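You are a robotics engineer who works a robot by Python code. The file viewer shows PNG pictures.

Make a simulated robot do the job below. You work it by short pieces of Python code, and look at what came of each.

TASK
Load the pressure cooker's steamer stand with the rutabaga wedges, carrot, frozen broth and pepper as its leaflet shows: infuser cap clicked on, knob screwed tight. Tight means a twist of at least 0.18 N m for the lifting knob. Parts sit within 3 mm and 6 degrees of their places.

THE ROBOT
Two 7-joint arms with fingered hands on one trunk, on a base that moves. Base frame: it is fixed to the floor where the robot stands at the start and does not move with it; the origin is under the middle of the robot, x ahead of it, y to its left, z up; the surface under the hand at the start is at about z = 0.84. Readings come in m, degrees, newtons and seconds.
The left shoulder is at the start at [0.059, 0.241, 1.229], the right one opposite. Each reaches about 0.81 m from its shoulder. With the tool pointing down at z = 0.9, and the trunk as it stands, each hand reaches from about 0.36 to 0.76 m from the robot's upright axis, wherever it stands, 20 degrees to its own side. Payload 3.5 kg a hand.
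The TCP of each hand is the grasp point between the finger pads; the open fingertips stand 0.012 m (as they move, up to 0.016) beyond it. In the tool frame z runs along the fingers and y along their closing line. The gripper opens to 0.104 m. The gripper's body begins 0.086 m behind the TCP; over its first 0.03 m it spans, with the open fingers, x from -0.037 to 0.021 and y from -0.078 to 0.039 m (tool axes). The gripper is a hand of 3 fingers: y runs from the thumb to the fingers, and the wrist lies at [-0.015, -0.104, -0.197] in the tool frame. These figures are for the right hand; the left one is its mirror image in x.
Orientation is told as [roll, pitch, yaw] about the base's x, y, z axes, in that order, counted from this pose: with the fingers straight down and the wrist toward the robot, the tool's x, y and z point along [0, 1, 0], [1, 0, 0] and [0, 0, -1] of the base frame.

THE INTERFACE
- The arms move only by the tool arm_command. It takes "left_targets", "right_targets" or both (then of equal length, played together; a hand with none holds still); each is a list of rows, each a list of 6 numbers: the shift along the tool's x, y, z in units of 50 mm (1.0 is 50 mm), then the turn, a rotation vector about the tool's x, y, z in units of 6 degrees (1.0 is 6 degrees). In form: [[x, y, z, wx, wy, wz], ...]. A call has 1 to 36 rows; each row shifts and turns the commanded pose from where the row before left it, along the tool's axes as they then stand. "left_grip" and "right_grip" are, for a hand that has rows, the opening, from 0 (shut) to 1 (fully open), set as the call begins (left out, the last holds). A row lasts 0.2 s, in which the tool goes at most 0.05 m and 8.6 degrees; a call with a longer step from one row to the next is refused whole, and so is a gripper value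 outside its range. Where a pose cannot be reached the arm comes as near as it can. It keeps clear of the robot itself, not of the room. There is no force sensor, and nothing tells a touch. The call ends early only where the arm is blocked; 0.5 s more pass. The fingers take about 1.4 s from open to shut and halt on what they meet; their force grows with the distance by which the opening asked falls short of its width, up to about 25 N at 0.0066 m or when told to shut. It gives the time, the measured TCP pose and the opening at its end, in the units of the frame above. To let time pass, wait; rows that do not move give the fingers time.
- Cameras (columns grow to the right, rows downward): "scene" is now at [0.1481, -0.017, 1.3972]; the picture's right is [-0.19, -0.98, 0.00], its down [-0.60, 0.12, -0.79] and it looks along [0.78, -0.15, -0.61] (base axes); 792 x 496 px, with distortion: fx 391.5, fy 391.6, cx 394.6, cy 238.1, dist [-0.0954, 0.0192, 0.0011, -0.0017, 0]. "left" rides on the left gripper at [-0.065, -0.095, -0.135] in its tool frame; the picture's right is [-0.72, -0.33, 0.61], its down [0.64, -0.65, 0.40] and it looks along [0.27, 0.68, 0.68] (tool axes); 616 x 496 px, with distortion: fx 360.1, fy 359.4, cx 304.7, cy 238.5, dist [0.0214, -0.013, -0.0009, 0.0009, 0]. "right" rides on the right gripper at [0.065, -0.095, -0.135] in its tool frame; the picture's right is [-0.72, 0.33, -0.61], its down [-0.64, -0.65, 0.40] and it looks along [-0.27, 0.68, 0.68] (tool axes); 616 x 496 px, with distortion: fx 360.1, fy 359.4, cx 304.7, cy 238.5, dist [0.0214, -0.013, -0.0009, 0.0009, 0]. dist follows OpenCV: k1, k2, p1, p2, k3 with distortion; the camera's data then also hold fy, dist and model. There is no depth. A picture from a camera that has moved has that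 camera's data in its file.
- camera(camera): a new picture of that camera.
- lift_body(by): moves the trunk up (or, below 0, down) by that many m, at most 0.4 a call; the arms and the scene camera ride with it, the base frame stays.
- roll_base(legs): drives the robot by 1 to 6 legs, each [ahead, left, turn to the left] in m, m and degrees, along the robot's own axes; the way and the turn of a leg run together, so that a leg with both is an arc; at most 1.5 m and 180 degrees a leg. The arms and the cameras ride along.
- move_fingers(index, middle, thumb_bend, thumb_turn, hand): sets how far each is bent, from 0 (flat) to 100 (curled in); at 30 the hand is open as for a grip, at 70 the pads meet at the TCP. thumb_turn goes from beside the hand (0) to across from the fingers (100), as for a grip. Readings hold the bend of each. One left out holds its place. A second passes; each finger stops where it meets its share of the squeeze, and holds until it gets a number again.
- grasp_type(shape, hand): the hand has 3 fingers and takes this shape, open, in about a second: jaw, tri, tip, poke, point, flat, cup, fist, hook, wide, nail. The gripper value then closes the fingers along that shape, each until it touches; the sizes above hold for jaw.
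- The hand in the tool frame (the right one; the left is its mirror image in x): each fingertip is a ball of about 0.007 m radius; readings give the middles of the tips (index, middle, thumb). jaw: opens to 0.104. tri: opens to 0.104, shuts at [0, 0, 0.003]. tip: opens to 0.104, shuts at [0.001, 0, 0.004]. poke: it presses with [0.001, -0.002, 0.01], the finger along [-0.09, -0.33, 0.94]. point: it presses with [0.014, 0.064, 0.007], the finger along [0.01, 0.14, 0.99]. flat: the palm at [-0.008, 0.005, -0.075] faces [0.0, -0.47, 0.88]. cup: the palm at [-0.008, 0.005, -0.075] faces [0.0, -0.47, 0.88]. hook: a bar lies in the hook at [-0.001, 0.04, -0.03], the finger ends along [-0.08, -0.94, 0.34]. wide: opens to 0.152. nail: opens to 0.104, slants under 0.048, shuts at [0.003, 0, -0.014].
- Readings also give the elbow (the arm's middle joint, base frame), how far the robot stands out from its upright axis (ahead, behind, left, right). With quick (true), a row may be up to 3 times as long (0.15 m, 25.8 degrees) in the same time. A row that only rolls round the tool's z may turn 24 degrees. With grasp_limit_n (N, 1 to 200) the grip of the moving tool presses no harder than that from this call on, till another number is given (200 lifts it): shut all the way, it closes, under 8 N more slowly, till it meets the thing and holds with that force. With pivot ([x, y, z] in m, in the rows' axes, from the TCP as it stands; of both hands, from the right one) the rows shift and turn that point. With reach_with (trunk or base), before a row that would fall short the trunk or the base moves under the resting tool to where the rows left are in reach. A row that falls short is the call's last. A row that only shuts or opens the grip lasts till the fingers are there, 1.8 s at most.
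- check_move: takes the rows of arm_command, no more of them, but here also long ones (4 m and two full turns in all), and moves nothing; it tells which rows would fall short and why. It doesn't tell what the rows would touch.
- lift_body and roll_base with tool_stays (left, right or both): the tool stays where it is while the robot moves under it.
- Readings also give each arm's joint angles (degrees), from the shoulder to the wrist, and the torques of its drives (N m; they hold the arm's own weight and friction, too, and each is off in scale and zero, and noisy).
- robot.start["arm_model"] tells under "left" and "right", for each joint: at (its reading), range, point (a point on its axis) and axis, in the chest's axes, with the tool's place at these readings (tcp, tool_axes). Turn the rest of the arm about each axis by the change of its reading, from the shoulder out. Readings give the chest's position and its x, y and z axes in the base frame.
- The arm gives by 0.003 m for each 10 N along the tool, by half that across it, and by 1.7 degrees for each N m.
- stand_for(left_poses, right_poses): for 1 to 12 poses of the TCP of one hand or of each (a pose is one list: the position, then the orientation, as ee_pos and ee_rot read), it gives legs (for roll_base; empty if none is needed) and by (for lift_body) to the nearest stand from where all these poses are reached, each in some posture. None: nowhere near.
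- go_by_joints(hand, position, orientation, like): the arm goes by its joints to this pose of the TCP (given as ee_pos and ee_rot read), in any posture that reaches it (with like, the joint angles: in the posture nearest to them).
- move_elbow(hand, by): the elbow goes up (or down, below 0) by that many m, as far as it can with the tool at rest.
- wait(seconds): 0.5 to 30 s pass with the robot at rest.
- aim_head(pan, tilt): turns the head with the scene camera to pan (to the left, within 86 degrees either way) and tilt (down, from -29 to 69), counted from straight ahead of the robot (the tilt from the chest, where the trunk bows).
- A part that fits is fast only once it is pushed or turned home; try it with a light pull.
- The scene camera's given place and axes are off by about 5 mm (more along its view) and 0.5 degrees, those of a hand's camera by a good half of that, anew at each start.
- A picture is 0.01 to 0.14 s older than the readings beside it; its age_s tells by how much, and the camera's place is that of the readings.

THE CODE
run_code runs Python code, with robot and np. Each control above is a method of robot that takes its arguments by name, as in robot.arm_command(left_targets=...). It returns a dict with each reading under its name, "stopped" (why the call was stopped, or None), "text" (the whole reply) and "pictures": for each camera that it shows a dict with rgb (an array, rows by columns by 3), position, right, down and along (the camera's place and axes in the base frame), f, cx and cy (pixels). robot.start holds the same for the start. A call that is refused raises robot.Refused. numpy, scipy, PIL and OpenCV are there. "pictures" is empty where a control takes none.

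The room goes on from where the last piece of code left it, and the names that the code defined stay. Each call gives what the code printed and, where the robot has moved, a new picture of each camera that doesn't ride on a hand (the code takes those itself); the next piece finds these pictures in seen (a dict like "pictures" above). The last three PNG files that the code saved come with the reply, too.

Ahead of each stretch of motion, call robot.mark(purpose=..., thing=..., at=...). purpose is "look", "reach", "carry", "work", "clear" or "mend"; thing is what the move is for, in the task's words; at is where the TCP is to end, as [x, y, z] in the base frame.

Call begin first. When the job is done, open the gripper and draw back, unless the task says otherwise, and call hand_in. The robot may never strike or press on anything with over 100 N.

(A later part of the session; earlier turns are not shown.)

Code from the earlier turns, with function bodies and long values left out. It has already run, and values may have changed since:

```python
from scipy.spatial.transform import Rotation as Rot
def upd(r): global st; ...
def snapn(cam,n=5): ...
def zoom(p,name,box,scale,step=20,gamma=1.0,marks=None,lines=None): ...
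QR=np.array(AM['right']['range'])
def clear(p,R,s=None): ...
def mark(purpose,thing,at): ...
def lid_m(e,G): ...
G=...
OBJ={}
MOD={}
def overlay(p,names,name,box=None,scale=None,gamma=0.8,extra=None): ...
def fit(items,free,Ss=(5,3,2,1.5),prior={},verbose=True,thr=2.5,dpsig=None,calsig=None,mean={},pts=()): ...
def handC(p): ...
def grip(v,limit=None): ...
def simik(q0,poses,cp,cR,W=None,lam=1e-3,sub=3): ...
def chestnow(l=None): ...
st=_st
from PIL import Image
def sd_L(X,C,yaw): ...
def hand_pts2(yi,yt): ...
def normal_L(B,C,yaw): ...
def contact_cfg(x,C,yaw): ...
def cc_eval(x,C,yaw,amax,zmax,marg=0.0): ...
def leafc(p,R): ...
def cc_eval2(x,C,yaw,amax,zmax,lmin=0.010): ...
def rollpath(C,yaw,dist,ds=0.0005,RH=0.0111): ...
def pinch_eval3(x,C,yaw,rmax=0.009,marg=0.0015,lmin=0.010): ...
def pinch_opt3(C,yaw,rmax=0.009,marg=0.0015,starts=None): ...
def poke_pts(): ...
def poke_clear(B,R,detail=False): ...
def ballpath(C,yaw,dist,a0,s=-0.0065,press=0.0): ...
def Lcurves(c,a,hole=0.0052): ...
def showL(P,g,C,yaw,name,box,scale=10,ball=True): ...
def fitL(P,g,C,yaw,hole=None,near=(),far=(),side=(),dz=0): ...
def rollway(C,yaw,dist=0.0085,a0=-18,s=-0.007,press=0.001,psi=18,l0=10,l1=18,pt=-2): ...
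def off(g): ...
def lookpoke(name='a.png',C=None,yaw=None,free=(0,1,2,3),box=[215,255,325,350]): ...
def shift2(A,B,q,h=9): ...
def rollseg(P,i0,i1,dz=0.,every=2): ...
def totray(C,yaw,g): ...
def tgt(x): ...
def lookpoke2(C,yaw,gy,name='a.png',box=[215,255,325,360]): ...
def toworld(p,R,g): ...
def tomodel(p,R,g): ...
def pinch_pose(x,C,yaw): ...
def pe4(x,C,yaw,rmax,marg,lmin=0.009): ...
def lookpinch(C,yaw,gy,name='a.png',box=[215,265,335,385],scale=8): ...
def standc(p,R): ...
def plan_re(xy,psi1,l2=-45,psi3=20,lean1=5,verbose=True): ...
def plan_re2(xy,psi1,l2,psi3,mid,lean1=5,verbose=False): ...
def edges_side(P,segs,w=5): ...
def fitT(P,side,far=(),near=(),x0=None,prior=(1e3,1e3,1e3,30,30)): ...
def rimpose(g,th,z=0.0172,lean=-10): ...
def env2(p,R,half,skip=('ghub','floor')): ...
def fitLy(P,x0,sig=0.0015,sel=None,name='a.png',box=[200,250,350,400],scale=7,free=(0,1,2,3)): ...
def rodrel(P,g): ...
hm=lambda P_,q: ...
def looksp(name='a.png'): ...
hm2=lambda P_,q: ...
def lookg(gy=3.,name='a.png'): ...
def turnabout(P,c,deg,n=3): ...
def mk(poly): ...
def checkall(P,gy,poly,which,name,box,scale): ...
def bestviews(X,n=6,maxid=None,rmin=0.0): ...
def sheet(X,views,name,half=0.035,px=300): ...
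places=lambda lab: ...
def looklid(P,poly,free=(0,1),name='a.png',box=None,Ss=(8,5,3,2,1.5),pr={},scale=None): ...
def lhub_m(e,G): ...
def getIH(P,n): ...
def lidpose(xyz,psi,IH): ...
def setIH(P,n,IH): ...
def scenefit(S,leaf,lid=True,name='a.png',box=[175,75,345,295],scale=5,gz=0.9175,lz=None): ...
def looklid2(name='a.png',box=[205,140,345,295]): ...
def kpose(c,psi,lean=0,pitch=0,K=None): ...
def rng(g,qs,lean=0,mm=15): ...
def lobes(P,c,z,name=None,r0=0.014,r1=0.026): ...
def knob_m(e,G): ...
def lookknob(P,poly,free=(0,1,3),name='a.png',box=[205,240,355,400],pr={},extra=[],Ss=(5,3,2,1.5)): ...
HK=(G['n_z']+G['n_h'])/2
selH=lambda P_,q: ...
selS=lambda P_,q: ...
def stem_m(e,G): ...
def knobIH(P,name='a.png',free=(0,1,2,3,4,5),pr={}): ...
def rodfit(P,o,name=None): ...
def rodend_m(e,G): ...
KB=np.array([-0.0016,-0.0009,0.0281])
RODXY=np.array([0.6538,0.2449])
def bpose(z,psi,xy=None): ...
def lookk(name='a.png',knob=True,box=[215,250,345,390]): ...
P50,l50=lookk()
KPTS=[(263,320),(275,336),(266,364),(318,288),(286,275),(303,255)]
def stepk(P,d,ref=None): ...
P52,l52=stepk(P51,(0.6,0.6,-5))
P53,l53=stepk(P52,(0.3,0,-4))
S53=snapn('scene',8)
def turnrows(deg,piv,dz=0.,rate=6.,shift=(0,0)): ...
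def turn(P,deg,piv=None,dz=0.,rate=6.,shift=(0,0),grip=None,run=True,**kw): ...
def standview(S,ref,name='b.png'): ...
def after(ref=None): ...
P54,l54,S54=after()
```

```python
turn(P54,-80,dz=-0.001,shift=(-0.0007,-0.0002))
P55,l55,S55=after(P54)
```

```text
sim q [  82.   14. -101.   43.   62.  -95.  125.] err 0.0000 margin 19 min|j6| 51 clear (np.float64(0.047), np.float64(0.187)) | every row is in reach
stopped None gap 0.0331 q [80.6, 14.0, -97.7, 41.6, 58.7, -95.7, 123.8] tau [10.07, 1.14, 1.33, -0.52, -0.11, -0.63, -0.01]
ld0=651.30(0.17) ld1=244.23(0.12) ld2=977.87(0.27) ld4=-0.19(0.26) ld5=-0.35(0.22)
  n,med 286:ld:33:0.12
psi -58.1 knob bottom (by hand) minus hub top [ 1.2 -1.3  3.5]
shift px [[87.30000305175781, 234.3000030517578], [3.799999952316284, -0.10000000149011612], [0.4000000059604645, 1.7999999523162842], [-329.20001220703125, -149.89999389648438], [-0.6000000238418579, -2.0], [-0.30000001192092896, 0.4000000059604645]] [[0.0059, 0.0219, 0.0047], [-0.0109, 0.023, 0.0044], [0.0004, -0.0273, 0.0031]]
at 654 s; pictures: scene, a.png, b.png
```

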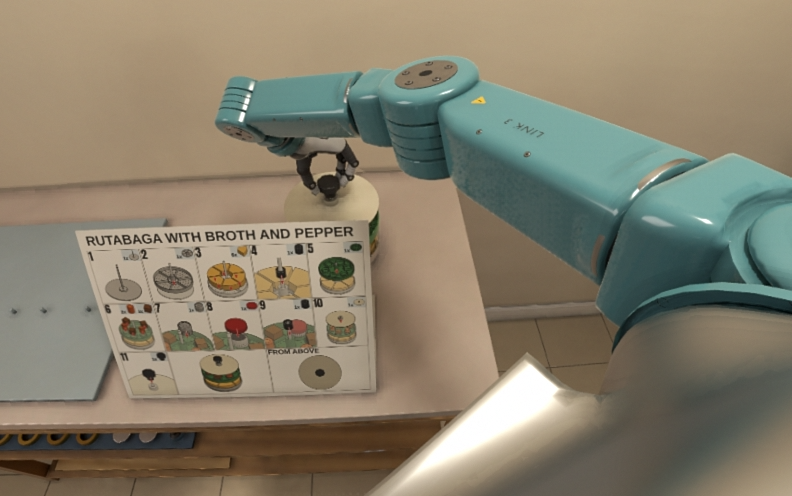

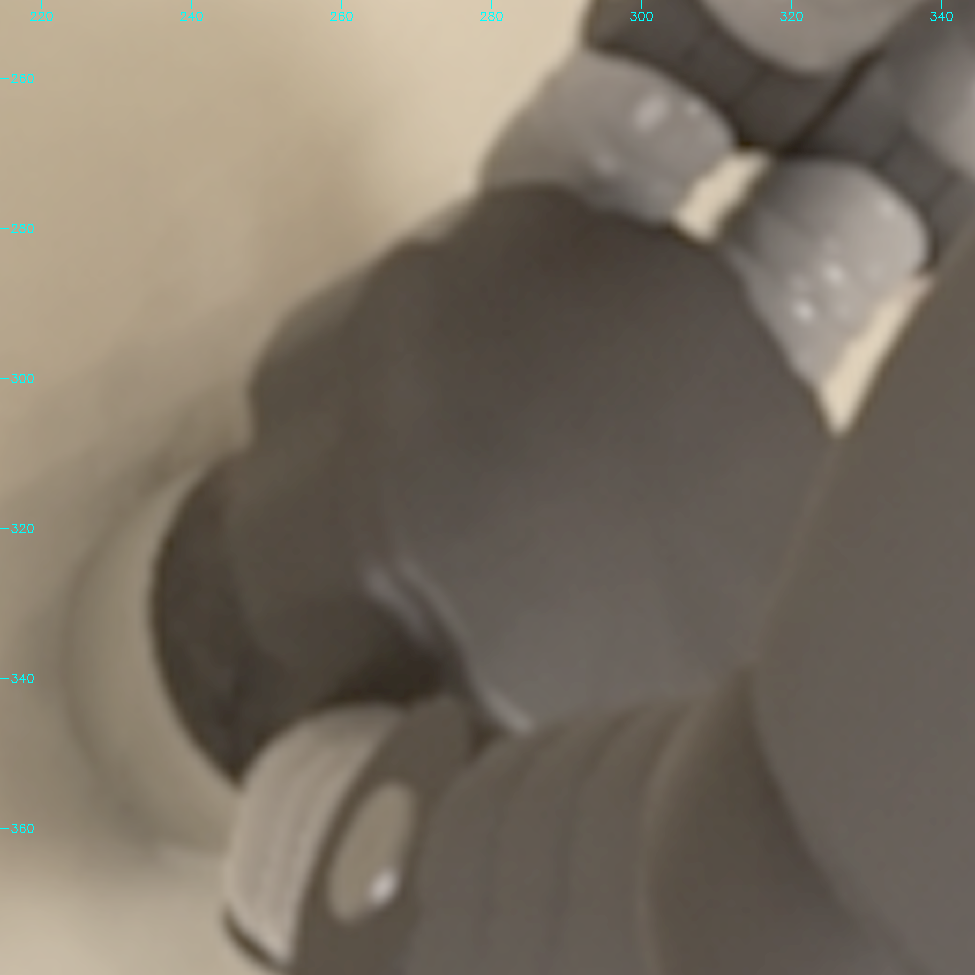

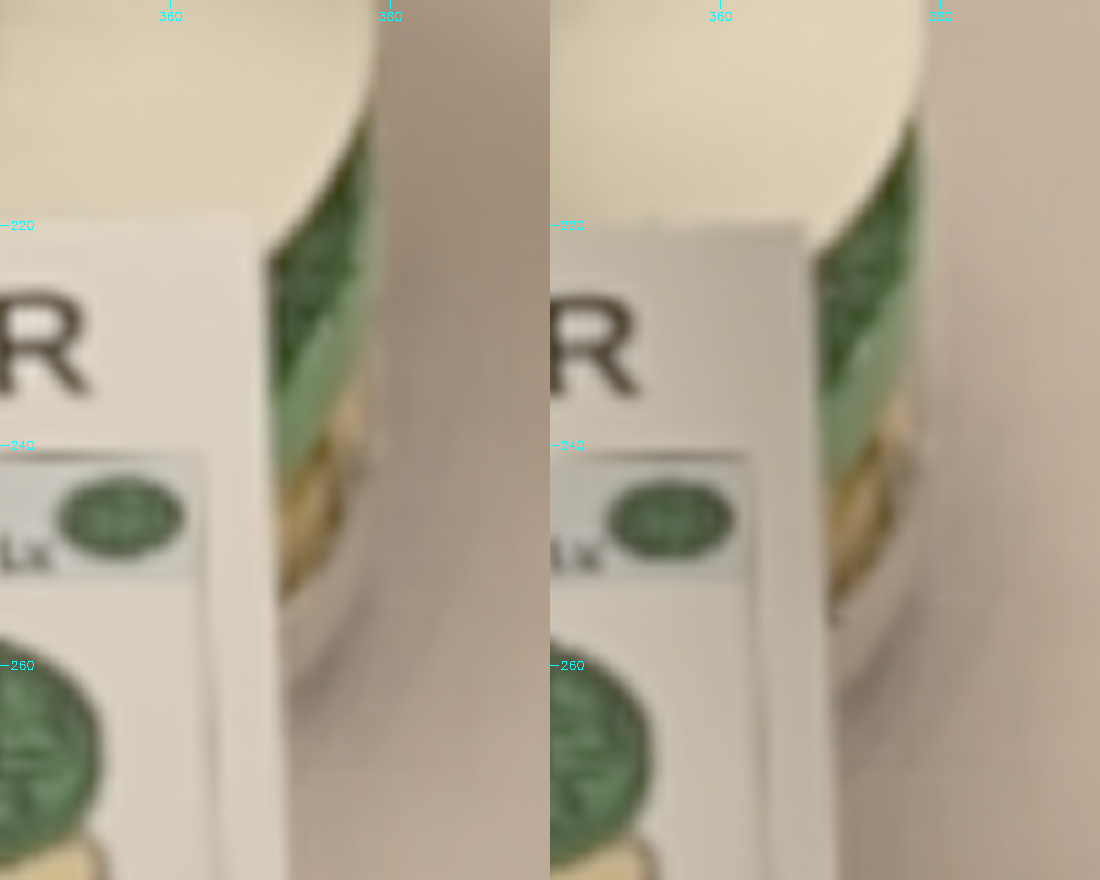

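```python
grip(0.52)
HP9=np.array([(230,400),(234,372),(256,356),(290,345),(312,330),(324,303),(345,280),(616,200),(616,496),(500,440),(450,345),(362,410),(340,425),(280,430)],np.float32)
def freeknob(yaw0,gap0,name='a.png'):
    P=snapn('right',5); p,R=handC(P); OBJ['ld']=[*RODXY,0.978,0.,0.,0.]
    fit([(P,'ld',lid_m,mk(np.array([(228,400),(238,300),(280,245),(290,225),(310,215),(380,170),(420,155),(616,200),(616,496),(500,440),(450,345),(362,412),(340,428),(280,432)],np.float32)))],[('ld',i) for i in(0,1,2,4,5)],Ss=(8,5,3,2,1.5),prior={('ld',0):0.004,('ld',1):0.004,('ld',2):0.002,('ld',4):0.3,('ld',5):0.3},verbose=False); l=np.array(OBJ['ld'])
    OBJ['kn']=[l[0]-0.0002,l[1],l[2]+G['lh_h']+gap0*1e-3,yaw0,0.,0.]
    sel=lambda P_,q:mk(HP9)(P_,q)&~((q[:,0]<264)&(q[:,1]>305))
    fit([(P,'kn',knob_m,sel)],[('kn',i) for i in(0,1,2,3)],Ss=(4,3,2,1.5),prior={('kn',0):0.0002,('kn',1):0.0002,('kn',2):0.003,('kn',3):10}); o=np.array(OBJ['kn'])
    psi=np.degrees(np.arctan2(R[1,1],R[0,1])); print('psi %.1f knob yaw %.1f'%(psi,o[3]),'gap mm %.2f'%((o[2]-l[2]-G['lh_h'])*1000),'xy',((o[:2]-l[:2])*1000).round(1),'head centre in tool',(R.T@(o[:3]+[0,0,HK]-p)*1000).round(1))
    overlay(P,['kn',('kn',stem_m),('ld',lhub_m)],name,box=[215,250,345,380],scale=7.5,gamma=0.55); return P,l,o
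P56,l56,k56=freeknob(-58.1+41,3.5)
```

```text
gap 0.0541 bend [49.0, 49.0, 48.0, 100.0] tips [[0.0066, 0.0347, 0.0043], [-0.0108, 0.034, 0.0046], [-0.0001, -0.0359, 0.0034]]
kn0=651.94(0.13) kn1=245.70(0.20) kn2=1001.00(0.30) kn3=-12.45(1.24)
  n,med 288:kn:14:0.35
psi -58.1 knob yaw -12.4 gap mm 5.13 xy [0.1 0. ] head centre in tool [-1.9 -2.2 -1.4]
at 656 s; pictures: scene, a.png
```

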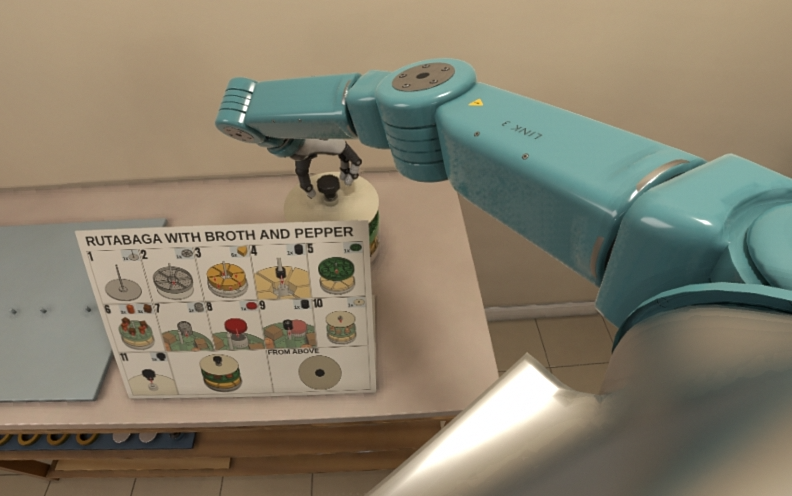

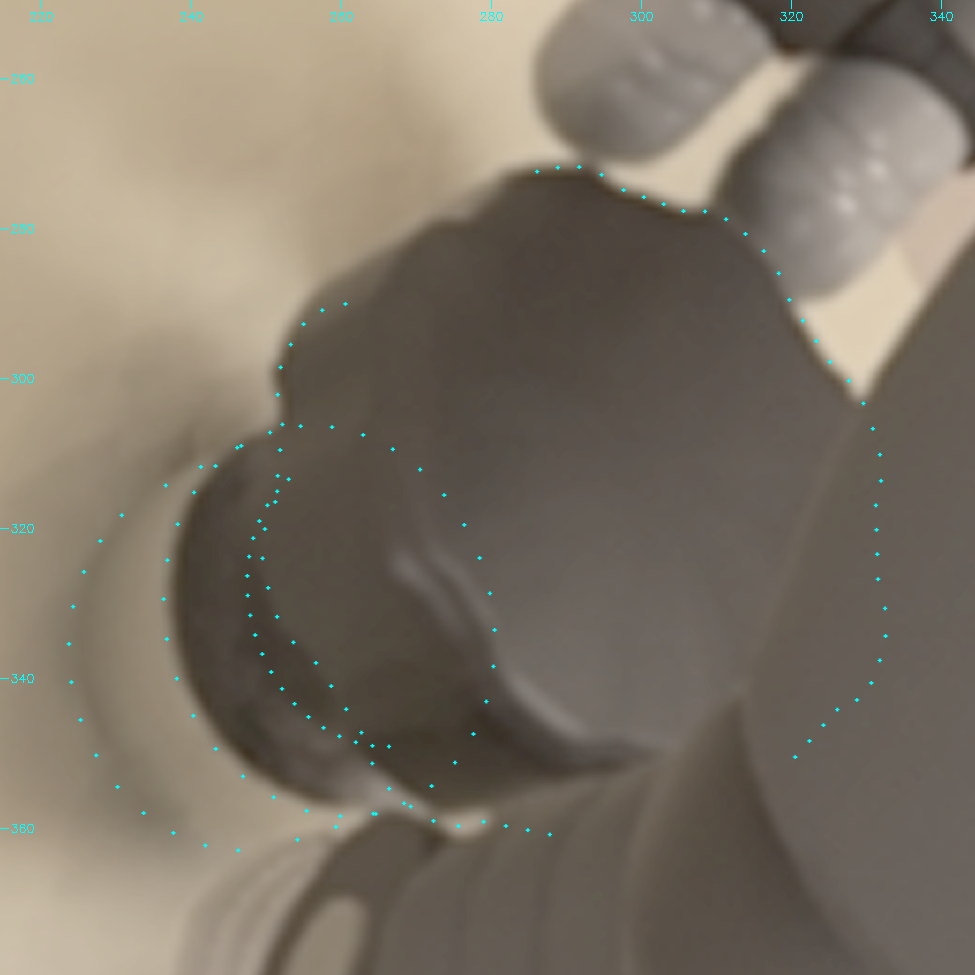

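```python
def gapfit(P,l,yaw,gap0=4.,name='a.png'):
    OBJ['hb']=[l[0],l[1],l[2],0.,0.,0.]; MOD['hb']=lhub_m
    selh=lambda P_,q:(q[:,0]<250)&(q[:,1]>306)&(q[:,1]<353)&(P_[:,2]>l[2]+0.012)
    fit([(P,'hb',lhub_m,selh)],[('hb',0),('hb',1),('hb',2)],Ss=(3,2,1.5),prior={('hb',0):0.0003,('hb',1):0.0003,('hb',2):0.002},verbose=False); h=np.array(OBJ['hb'])
    OBJ['kn']=[h[0]-0.0002,h[1],h[2]+G['lh_h']+gap0*1e-3,yaw,0.,0.]
    sel=lambda P_,q:mk(HP9)(P_,q)&~((q[:,0]<264)&(q[:,1]>303))&(q[:,1]<310)
    fit([(P,'kn',knob_m,sel)],[('kn',i) for i in(0,1,2,3)],Ss=(4,3,2,1.5),prior={('kn',0):0.0002,('kn',1):0.0002,('kn',2):0.003,('kn',3):10},verbose=False); o=np.array(OBJ['kn'])
    print('gap vs hub edge %.2f'%((o[2]-h[2]-G['lh_h'])*1000),'hub dz %.2f'%((h[2]-l[2])*1000),'knob yaw %.1f'%o[3])
    if name: overlay(P,['kn',('kn',stem_m),'hb'],name,box=[215,250,345,380],scale=7.5,gamma=0.55)
    return o
gapfit(P56,l56,-12.4,name=None)
def rewind(P,k,deg,zoff=0.,rate=8.3):
    # turn about the knob's axis and end with the head centre at KJ2 in the tool
    p,R=handC(P); c=k[:3]+[0,0,HK]; Z=Rot.from_euler('z',deg,degrees=True).as_matrix(); d=c-(Z@R)@KJ2+[0,0,zoff]-(c+Z@(p-c))
    turn(P,deg,piv=R.T@(c-p),dz=d[2],shift=d[:2],rate=rate)
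KJ2=np.array([-0.0018,-0.0003,0.0035])
rewind(P56,k56-[0,0,0.0005,0,0,0],158,rate=7.6)
P57,l57,k57=freeknob(-12.4,4.5,name=None); gapfit(P57,l57,k57[3]);
```

```text
gap vs hub edge 4.16 hub dz 0.95 knob yaw -12.0
sim q [ 77.  39. -89.  50. 123. -57. -69.] err 0.0000 margin 19 min|j6| 29 clear (np.float64(0.041), np.float64(0.194)) | every row is in reach
stopped None gap 0.0541 q [77.2, 39.1, -88.4, 49.1, 122.2, -57.7, -69.6] tau [12.3, 0.85, 4.07, 0.11, 0.41, 0.07, 0.04]
kn0=655.13(0.13) kn1=246.10(0.19) kn2=1000.64(0.26) kn3=-15.24(1.20)
  n,med 289:kn:22:0.33
psi 99.9 knob yaw -15.2 gap mm 4.15 xy [ 0.1 -0.1] head centre in tool [-2.3 -3.   4.4]
gap vs hub edge 3.73 hub dz 0.37 knob yaw -15.9
at 661 s; pictures: scene, a.png
```

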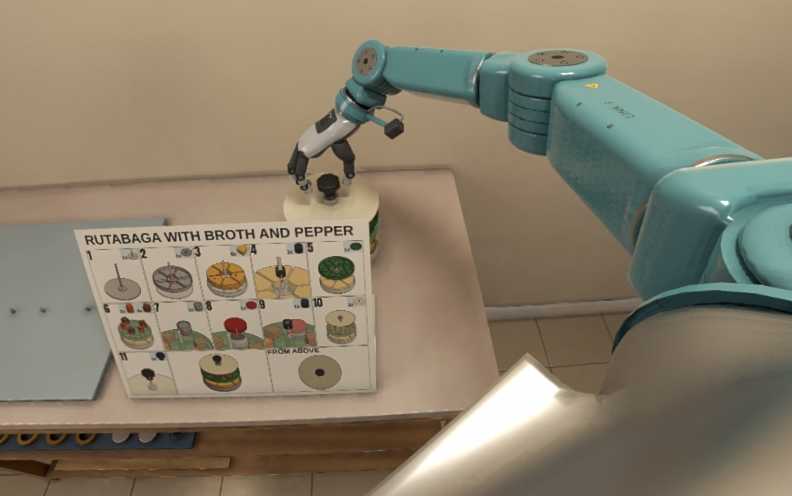

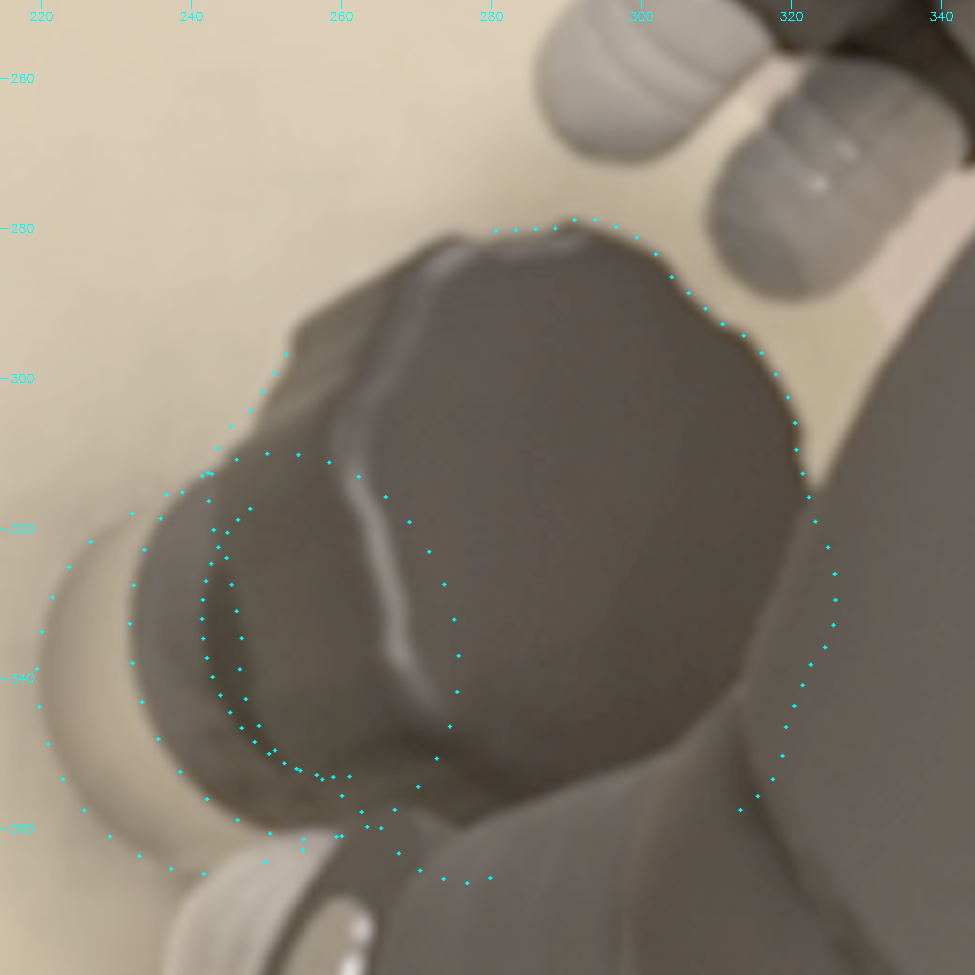

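```python
KJ3=np.array([-0.0018,-0.0010,0.003])
def regrip(P,k,limit=12):
    p,R=handC(P); c=k[:3]+[0,0,HK]; d=R.T@(c-p)-KJ3
    r=upd(robot.arm_command(right_targets=[[*map(float,d/0.05),0,0,0]]+[[0]*6]*3,right_grip=0.,grasp_limit_n=limit)); print('gap',st['right_finger_gap'],st['right_fingertips'])
    Pn,l=lookk(knob=False); return Pn,l
def axis_piv(P,l):
    p,R=handC(P); return R.T@(np.r_[l[0]-0.0002,l[1],p[2]-0.028]-p)
P58,l58=regrip(P57,k57); print(axis_piv(P58,l58)*1000); zoom(P58,'c.png',[215,250,345,380],7.5,gamma=0.55)
turn(P58,-100,piv=axis_piv(P58,l58),dz=-0.0008)
P59,l59,S59=after(P58); print(axis_piv(P59,l59)*1000)
```

```text
gap 0.0359 [[0.0064, 0.0228, 0.0049], [-0.0106, 0.0243, 0.0033], [0.0003, -0.0261, 0.0033]]
ld0=655.97(0.14) ld1=246.12(0.18) ld2=979.11(0.41) ld4=0.20(0.23) ld5=0.20(0.29)
  n,med 290:ld:31:0.13
psi 100.2 knob bottom (by hand) minus hub top [-0.2  0.3  4.3]
[-1.5719 -1.1796 28.0103]
sim q [  88.   37. -109.   82.   49.  -67.   96.] err 0.0000 margin 33 min|j6| 29 clear (np.float64(0.045), np.float64(0.19)) | every row is in reach
stopped None gap 0.0344 q [89.8, 36.9, -112.8, 82.3, 49.8, -65.0, 98.0] tau [11.53, 1.61, 3.79, -1.08, -0.66, -0.82, 0.01]
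ld0=653.74(0.19) ld1=246.49(0.12) ld2=978.06(0.30) ld4=0.08(0.27) ld5=-0.38(0.22)
  n,med 291:ld:32:0.13
psi 0.3 knob bottom (by hand) minus hub top [0.9 1.2 4.7]
shift px [[3.0999999046325684, 9.800000190734863], [-21.100000381469727, -27.899999618530273], [1.0, -4.0], [-3.200000047683716, -0.8999999761581421], [-150.3000030517578, 230.0], [-3.0, -0.30000001192092896]] [[0.0064, 0.0228, 0.0049], [-0.0106, 0.0243, 0.0033], [0.0002, -0.0258, 0.0034]]
[-2.7679 -1.9869 27.9708]
at 666 s; pictures: scene, c.png, a.png, b.png
```

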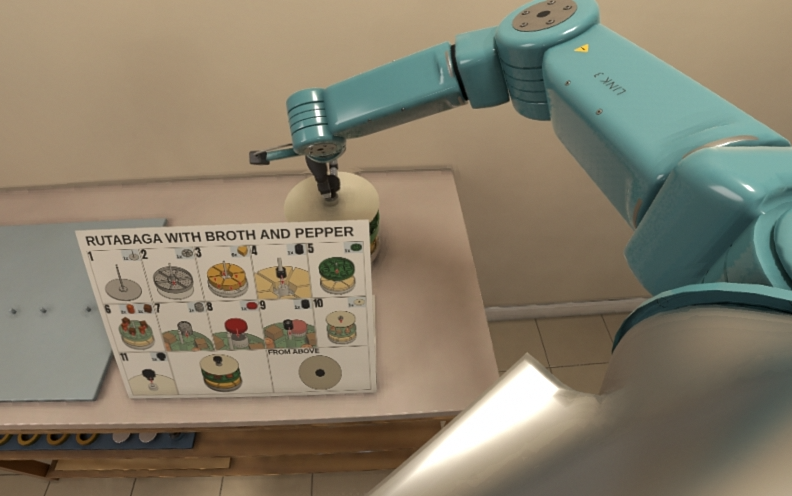

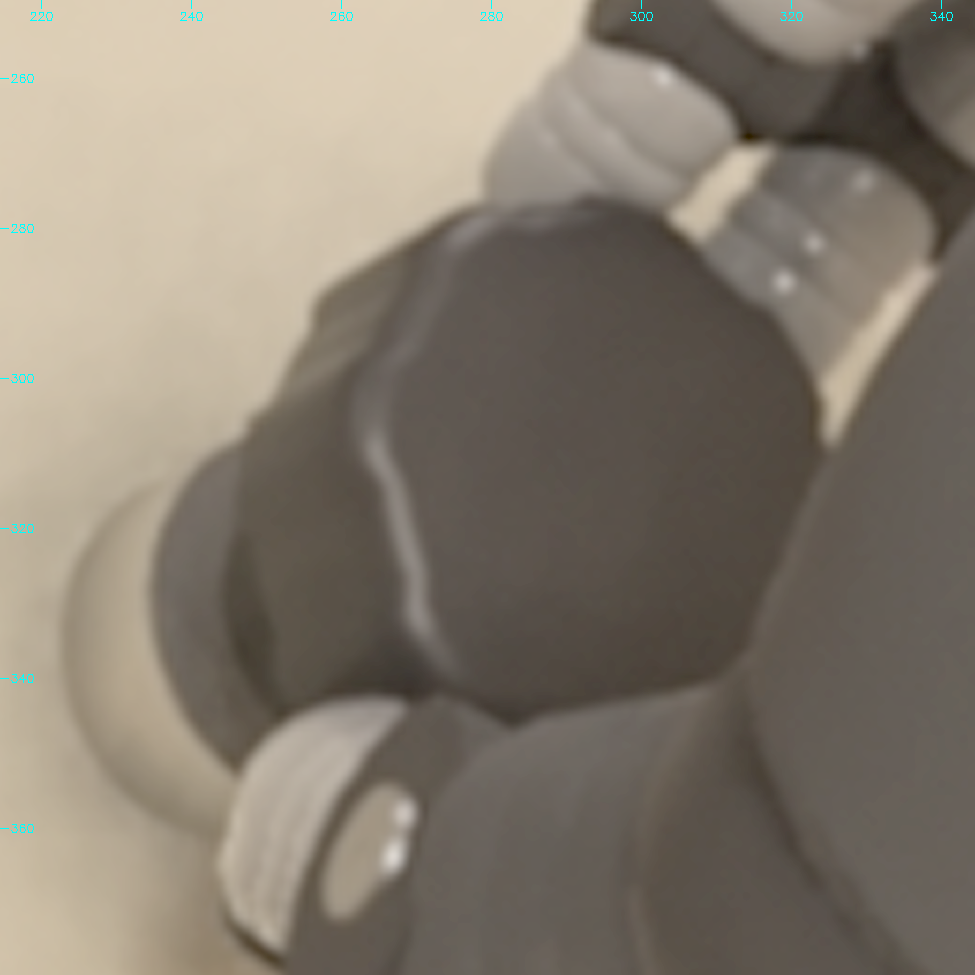

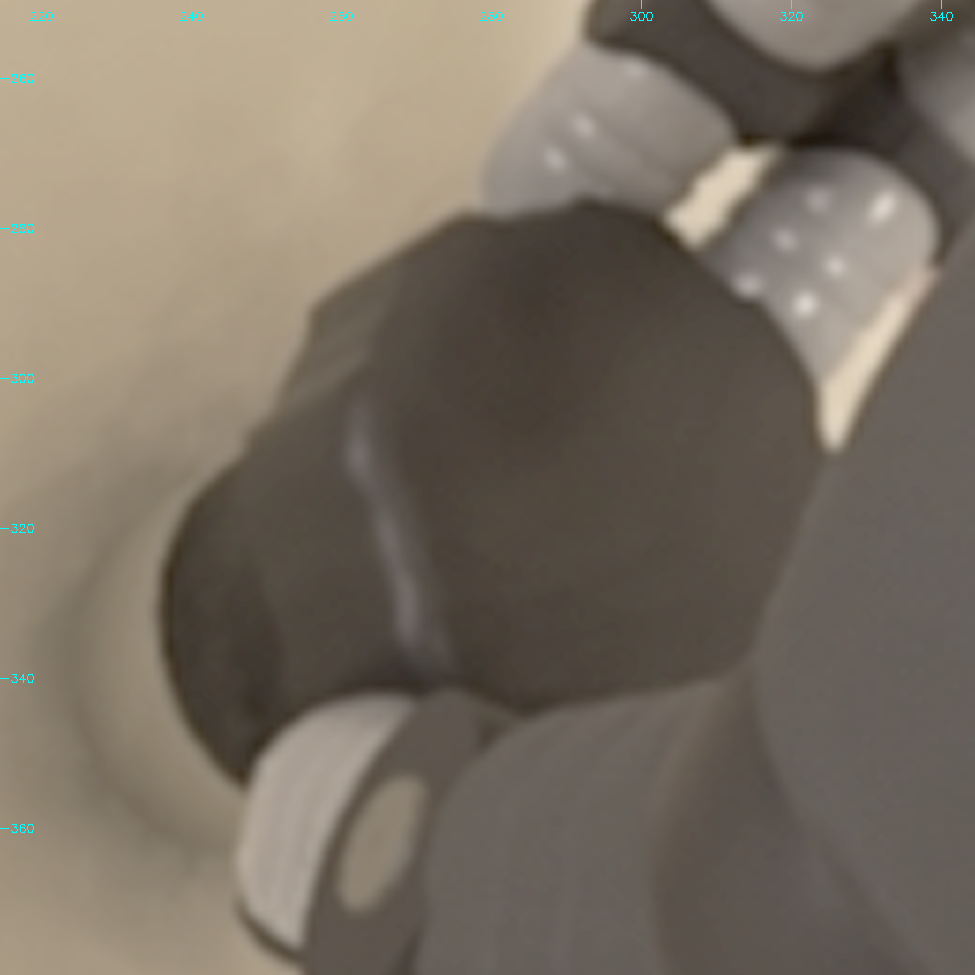

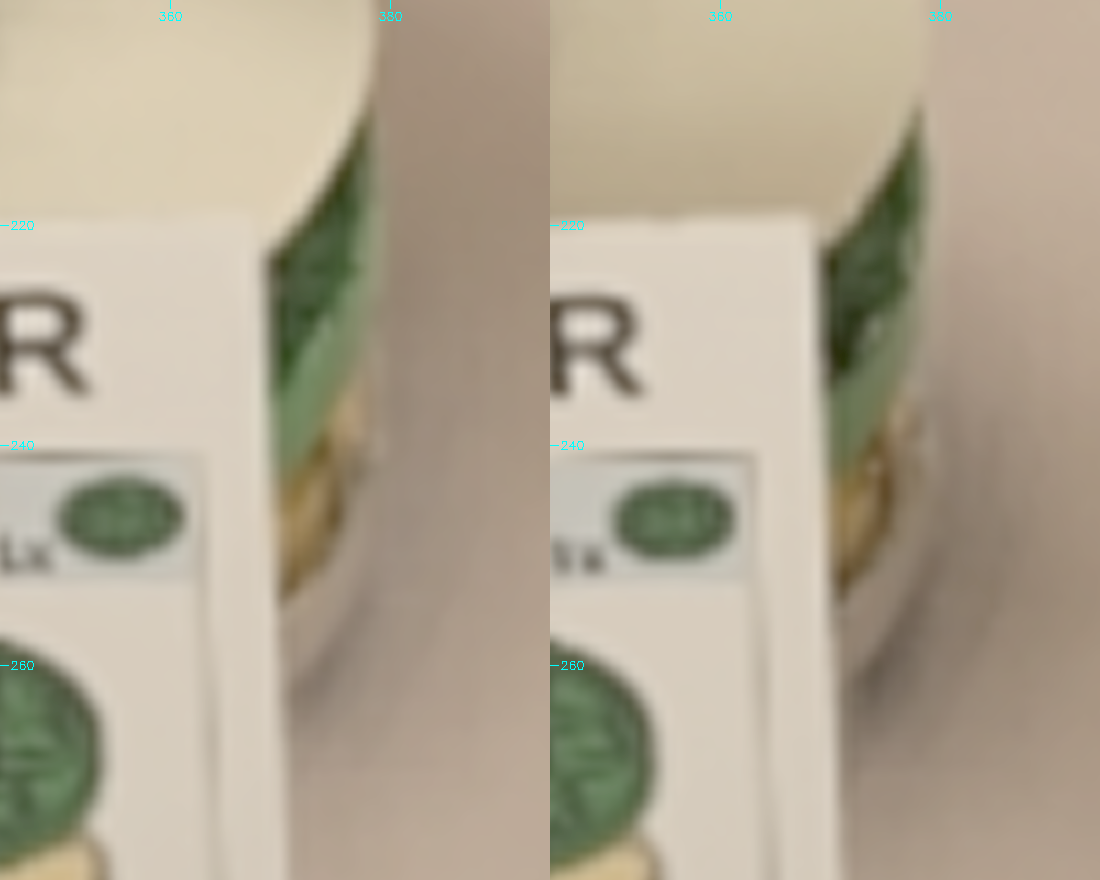

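```python
import inspect
P,l,S=after(P59)
print(handC(P))
```

```text
ld0=653.74(0.19) ld1=246.48(0.12) ld2=978.07(0.31) ld4=0.07(0.27) ld5=-0.38(0.22)
  n,med 293:ld:32:0.14
psi 0.3 knob bottom (by hand) minus hub top [0.9 1.2 4.7]
shift px [[0.0, -0.0], [-0.10000000149011612, -0.0], [0.10000000149011612, -0.20000000298023224], [0.10000000149011612, 0.0], [-0.10000000149011612, -0.10000000149011612], [-0.10000000149011612, 0.0]] [[0.0064, 0.0228, 0.0049], [-0.0106, 0.0243, 0.0033], [0.0002, -0.0258, 0.0034]]
(array([0.6552, 0.2492, 1.0285]), array([[-0.0045,  0.9999,  0.0129],
       [ 1.    ,  0.0044,  0.0022],
       [ 0.0022,  0.0129, -0.9999]]))
at 666 s; pictures: a.png, b.png
```

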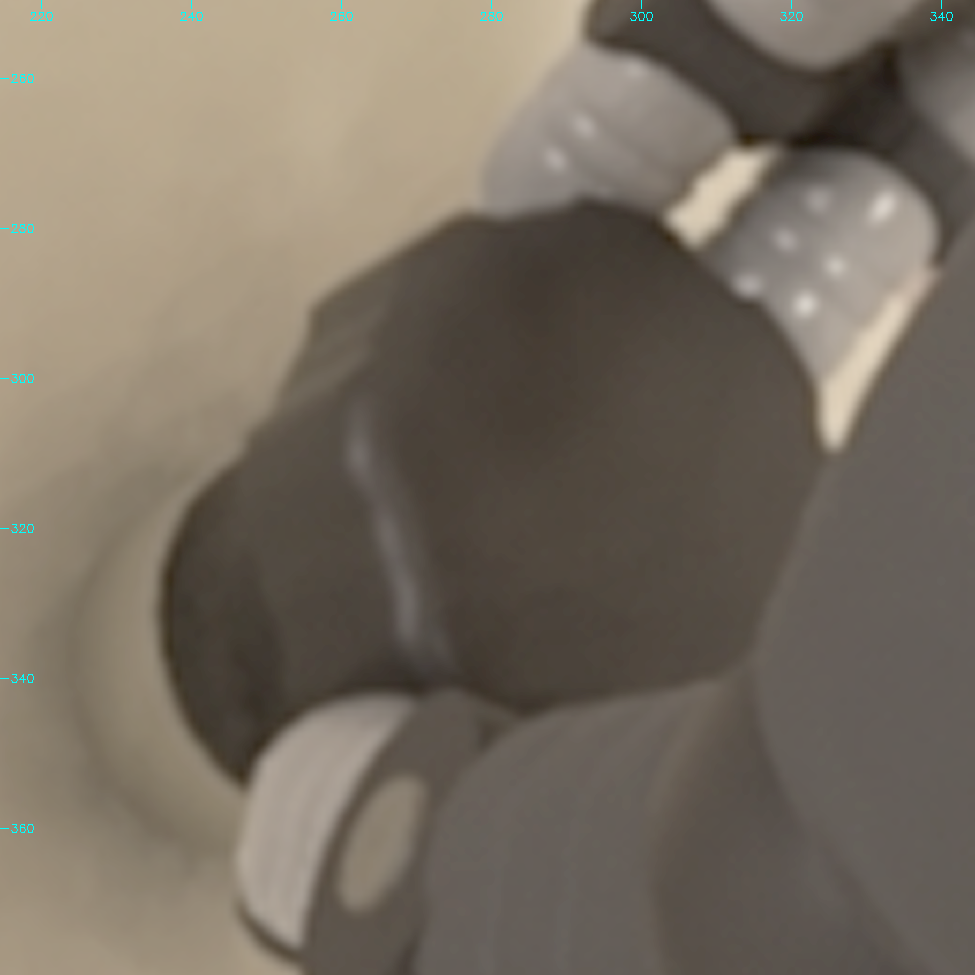

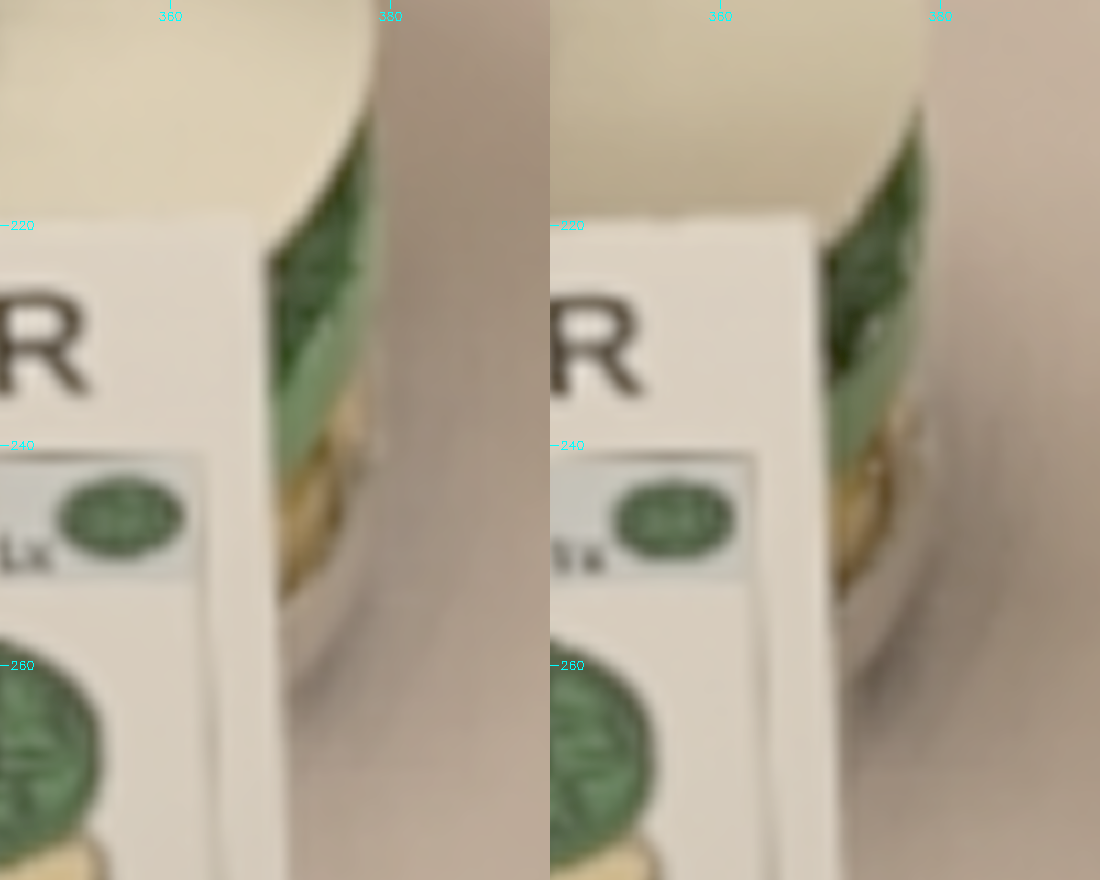

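```python
print(st['right_joint torques'])
mark('work','knob',handC(P)[0])
turn(P59,-58,piv=axis_piv(P59,l59),dz=-0.0005,rate=6,shift=(-0.0005,-0.0007))
P60,l60,S60=after(P59)
print(axis_piv(P60,l60)*1000)
```

```text
[11.53, 1.61, 3.79, -1.08, -0.66, -0.82, 0.01]
sim q [  84.   15. -105.   45.   65.  -94.  126.] err 0.0000 margin 21 min|j6| 65 clear (np.float64(0.057), np.float64(0.185)) | every row is in reach
stopped None gap 0.0339 q [82.9, 14.1, -103.6, 42.6, 64.1, -94.0, 125.3] tau [12.01, 1.65, 1.9, -0.51, -0.07, -1.44, -0.05]
ld0=653.05(0.17) ld1=245.52(0.12) ld2=978.20(0.27) ld4=-0.25(0.27) ld5=-0.33(0.23)
  n,med 295:ld:32:0.12
psi -58.1 knob bottom (by hand) minus hub top [ 1.8 -1.   4.6]
shift px [[85.4000015258789, 195.1999969482422], [-35.599998474121094, 8.0], [-2.200000047683716, 0.699999988079071], [0.4000000059604645, 1.2999999523162842], [-0.4000000059604645, -1.7000000476837158], [-0.20000000298023224, 1.0]] [[0.0058, 0.0226, 0.0035], [-0.0116, 0.0226, 0.0033], [0.0017, -0.0269, 0.0026]]
[-2.7042 -2.8189 27.9672]
at 669 s; pictures: scene, a.png, b.png
```

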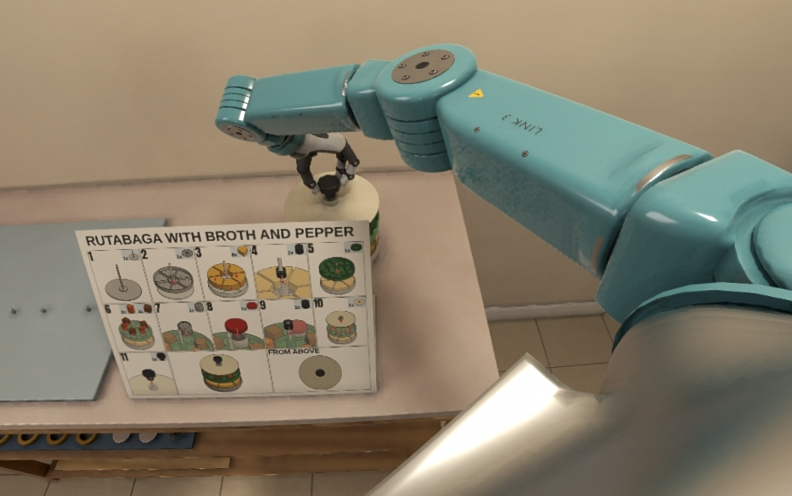

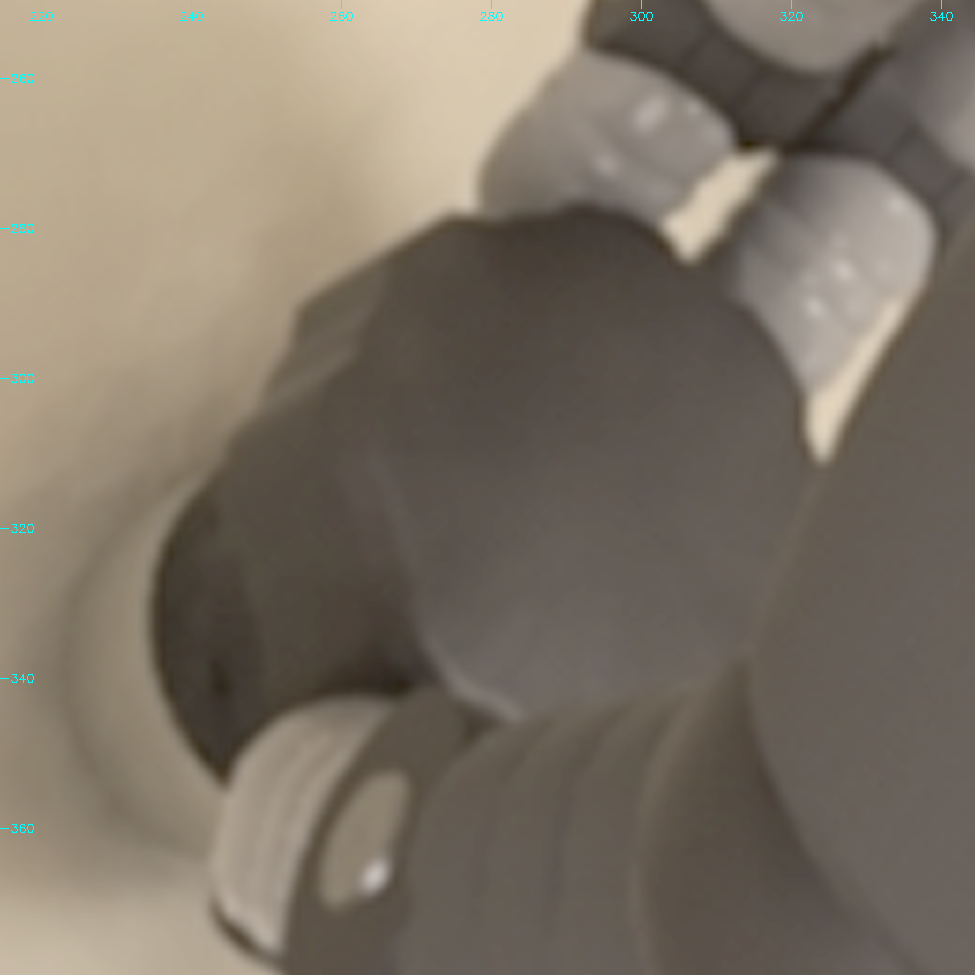

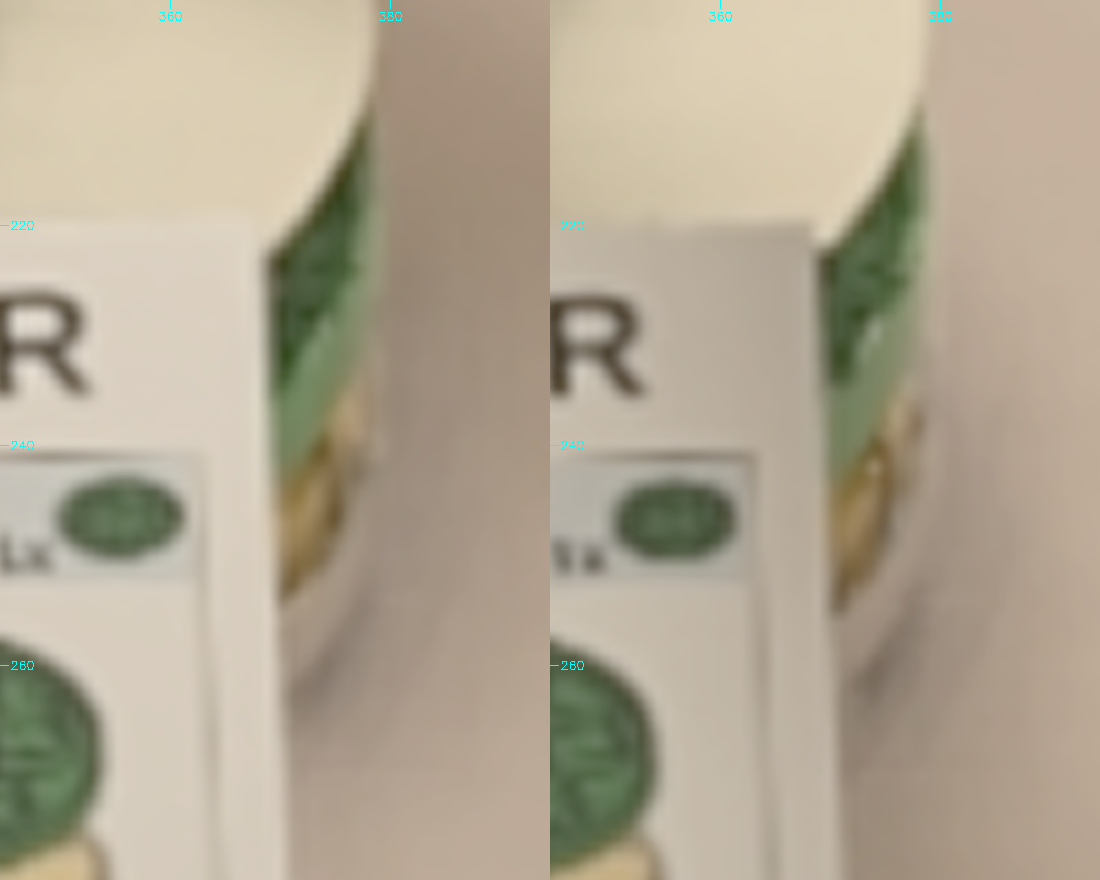

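```python
grip(0.52)
P61,l61,k61=freeknob(-15-158,2.5,'a.png')
o=gapfit(P61,l61,k61[3],2.5,'b.png')
zoom(P61,'c.png',[205,250,335,380],7.5,gamma=0.55)
```

```text
gap 0.0536 bend [50.0, 49.0, 50.0, 100.0] tips [[0.0063, 0.0338, 0.0042], [-0.0113, 0.0342, 0.0034], [0.0, -0.0357, 0.0023]]
kn0=652.54(0.12) kn1=245.33(0.20) kn2=1000.26(0.26) kn3=-172.28(1.16)
  n,med 297:kn:23:0.37
psi -58.1 knob yaw -172.3 gap mm 4.25 xy [0.2 0. ] head centre in tool [ 0.3 -3.7  1.4]
gap vs hub edge 3.35 hub dz 0.86 knob yaw -172.5
at 670 s; pictures: scene, a.png, b.png, c.png
```

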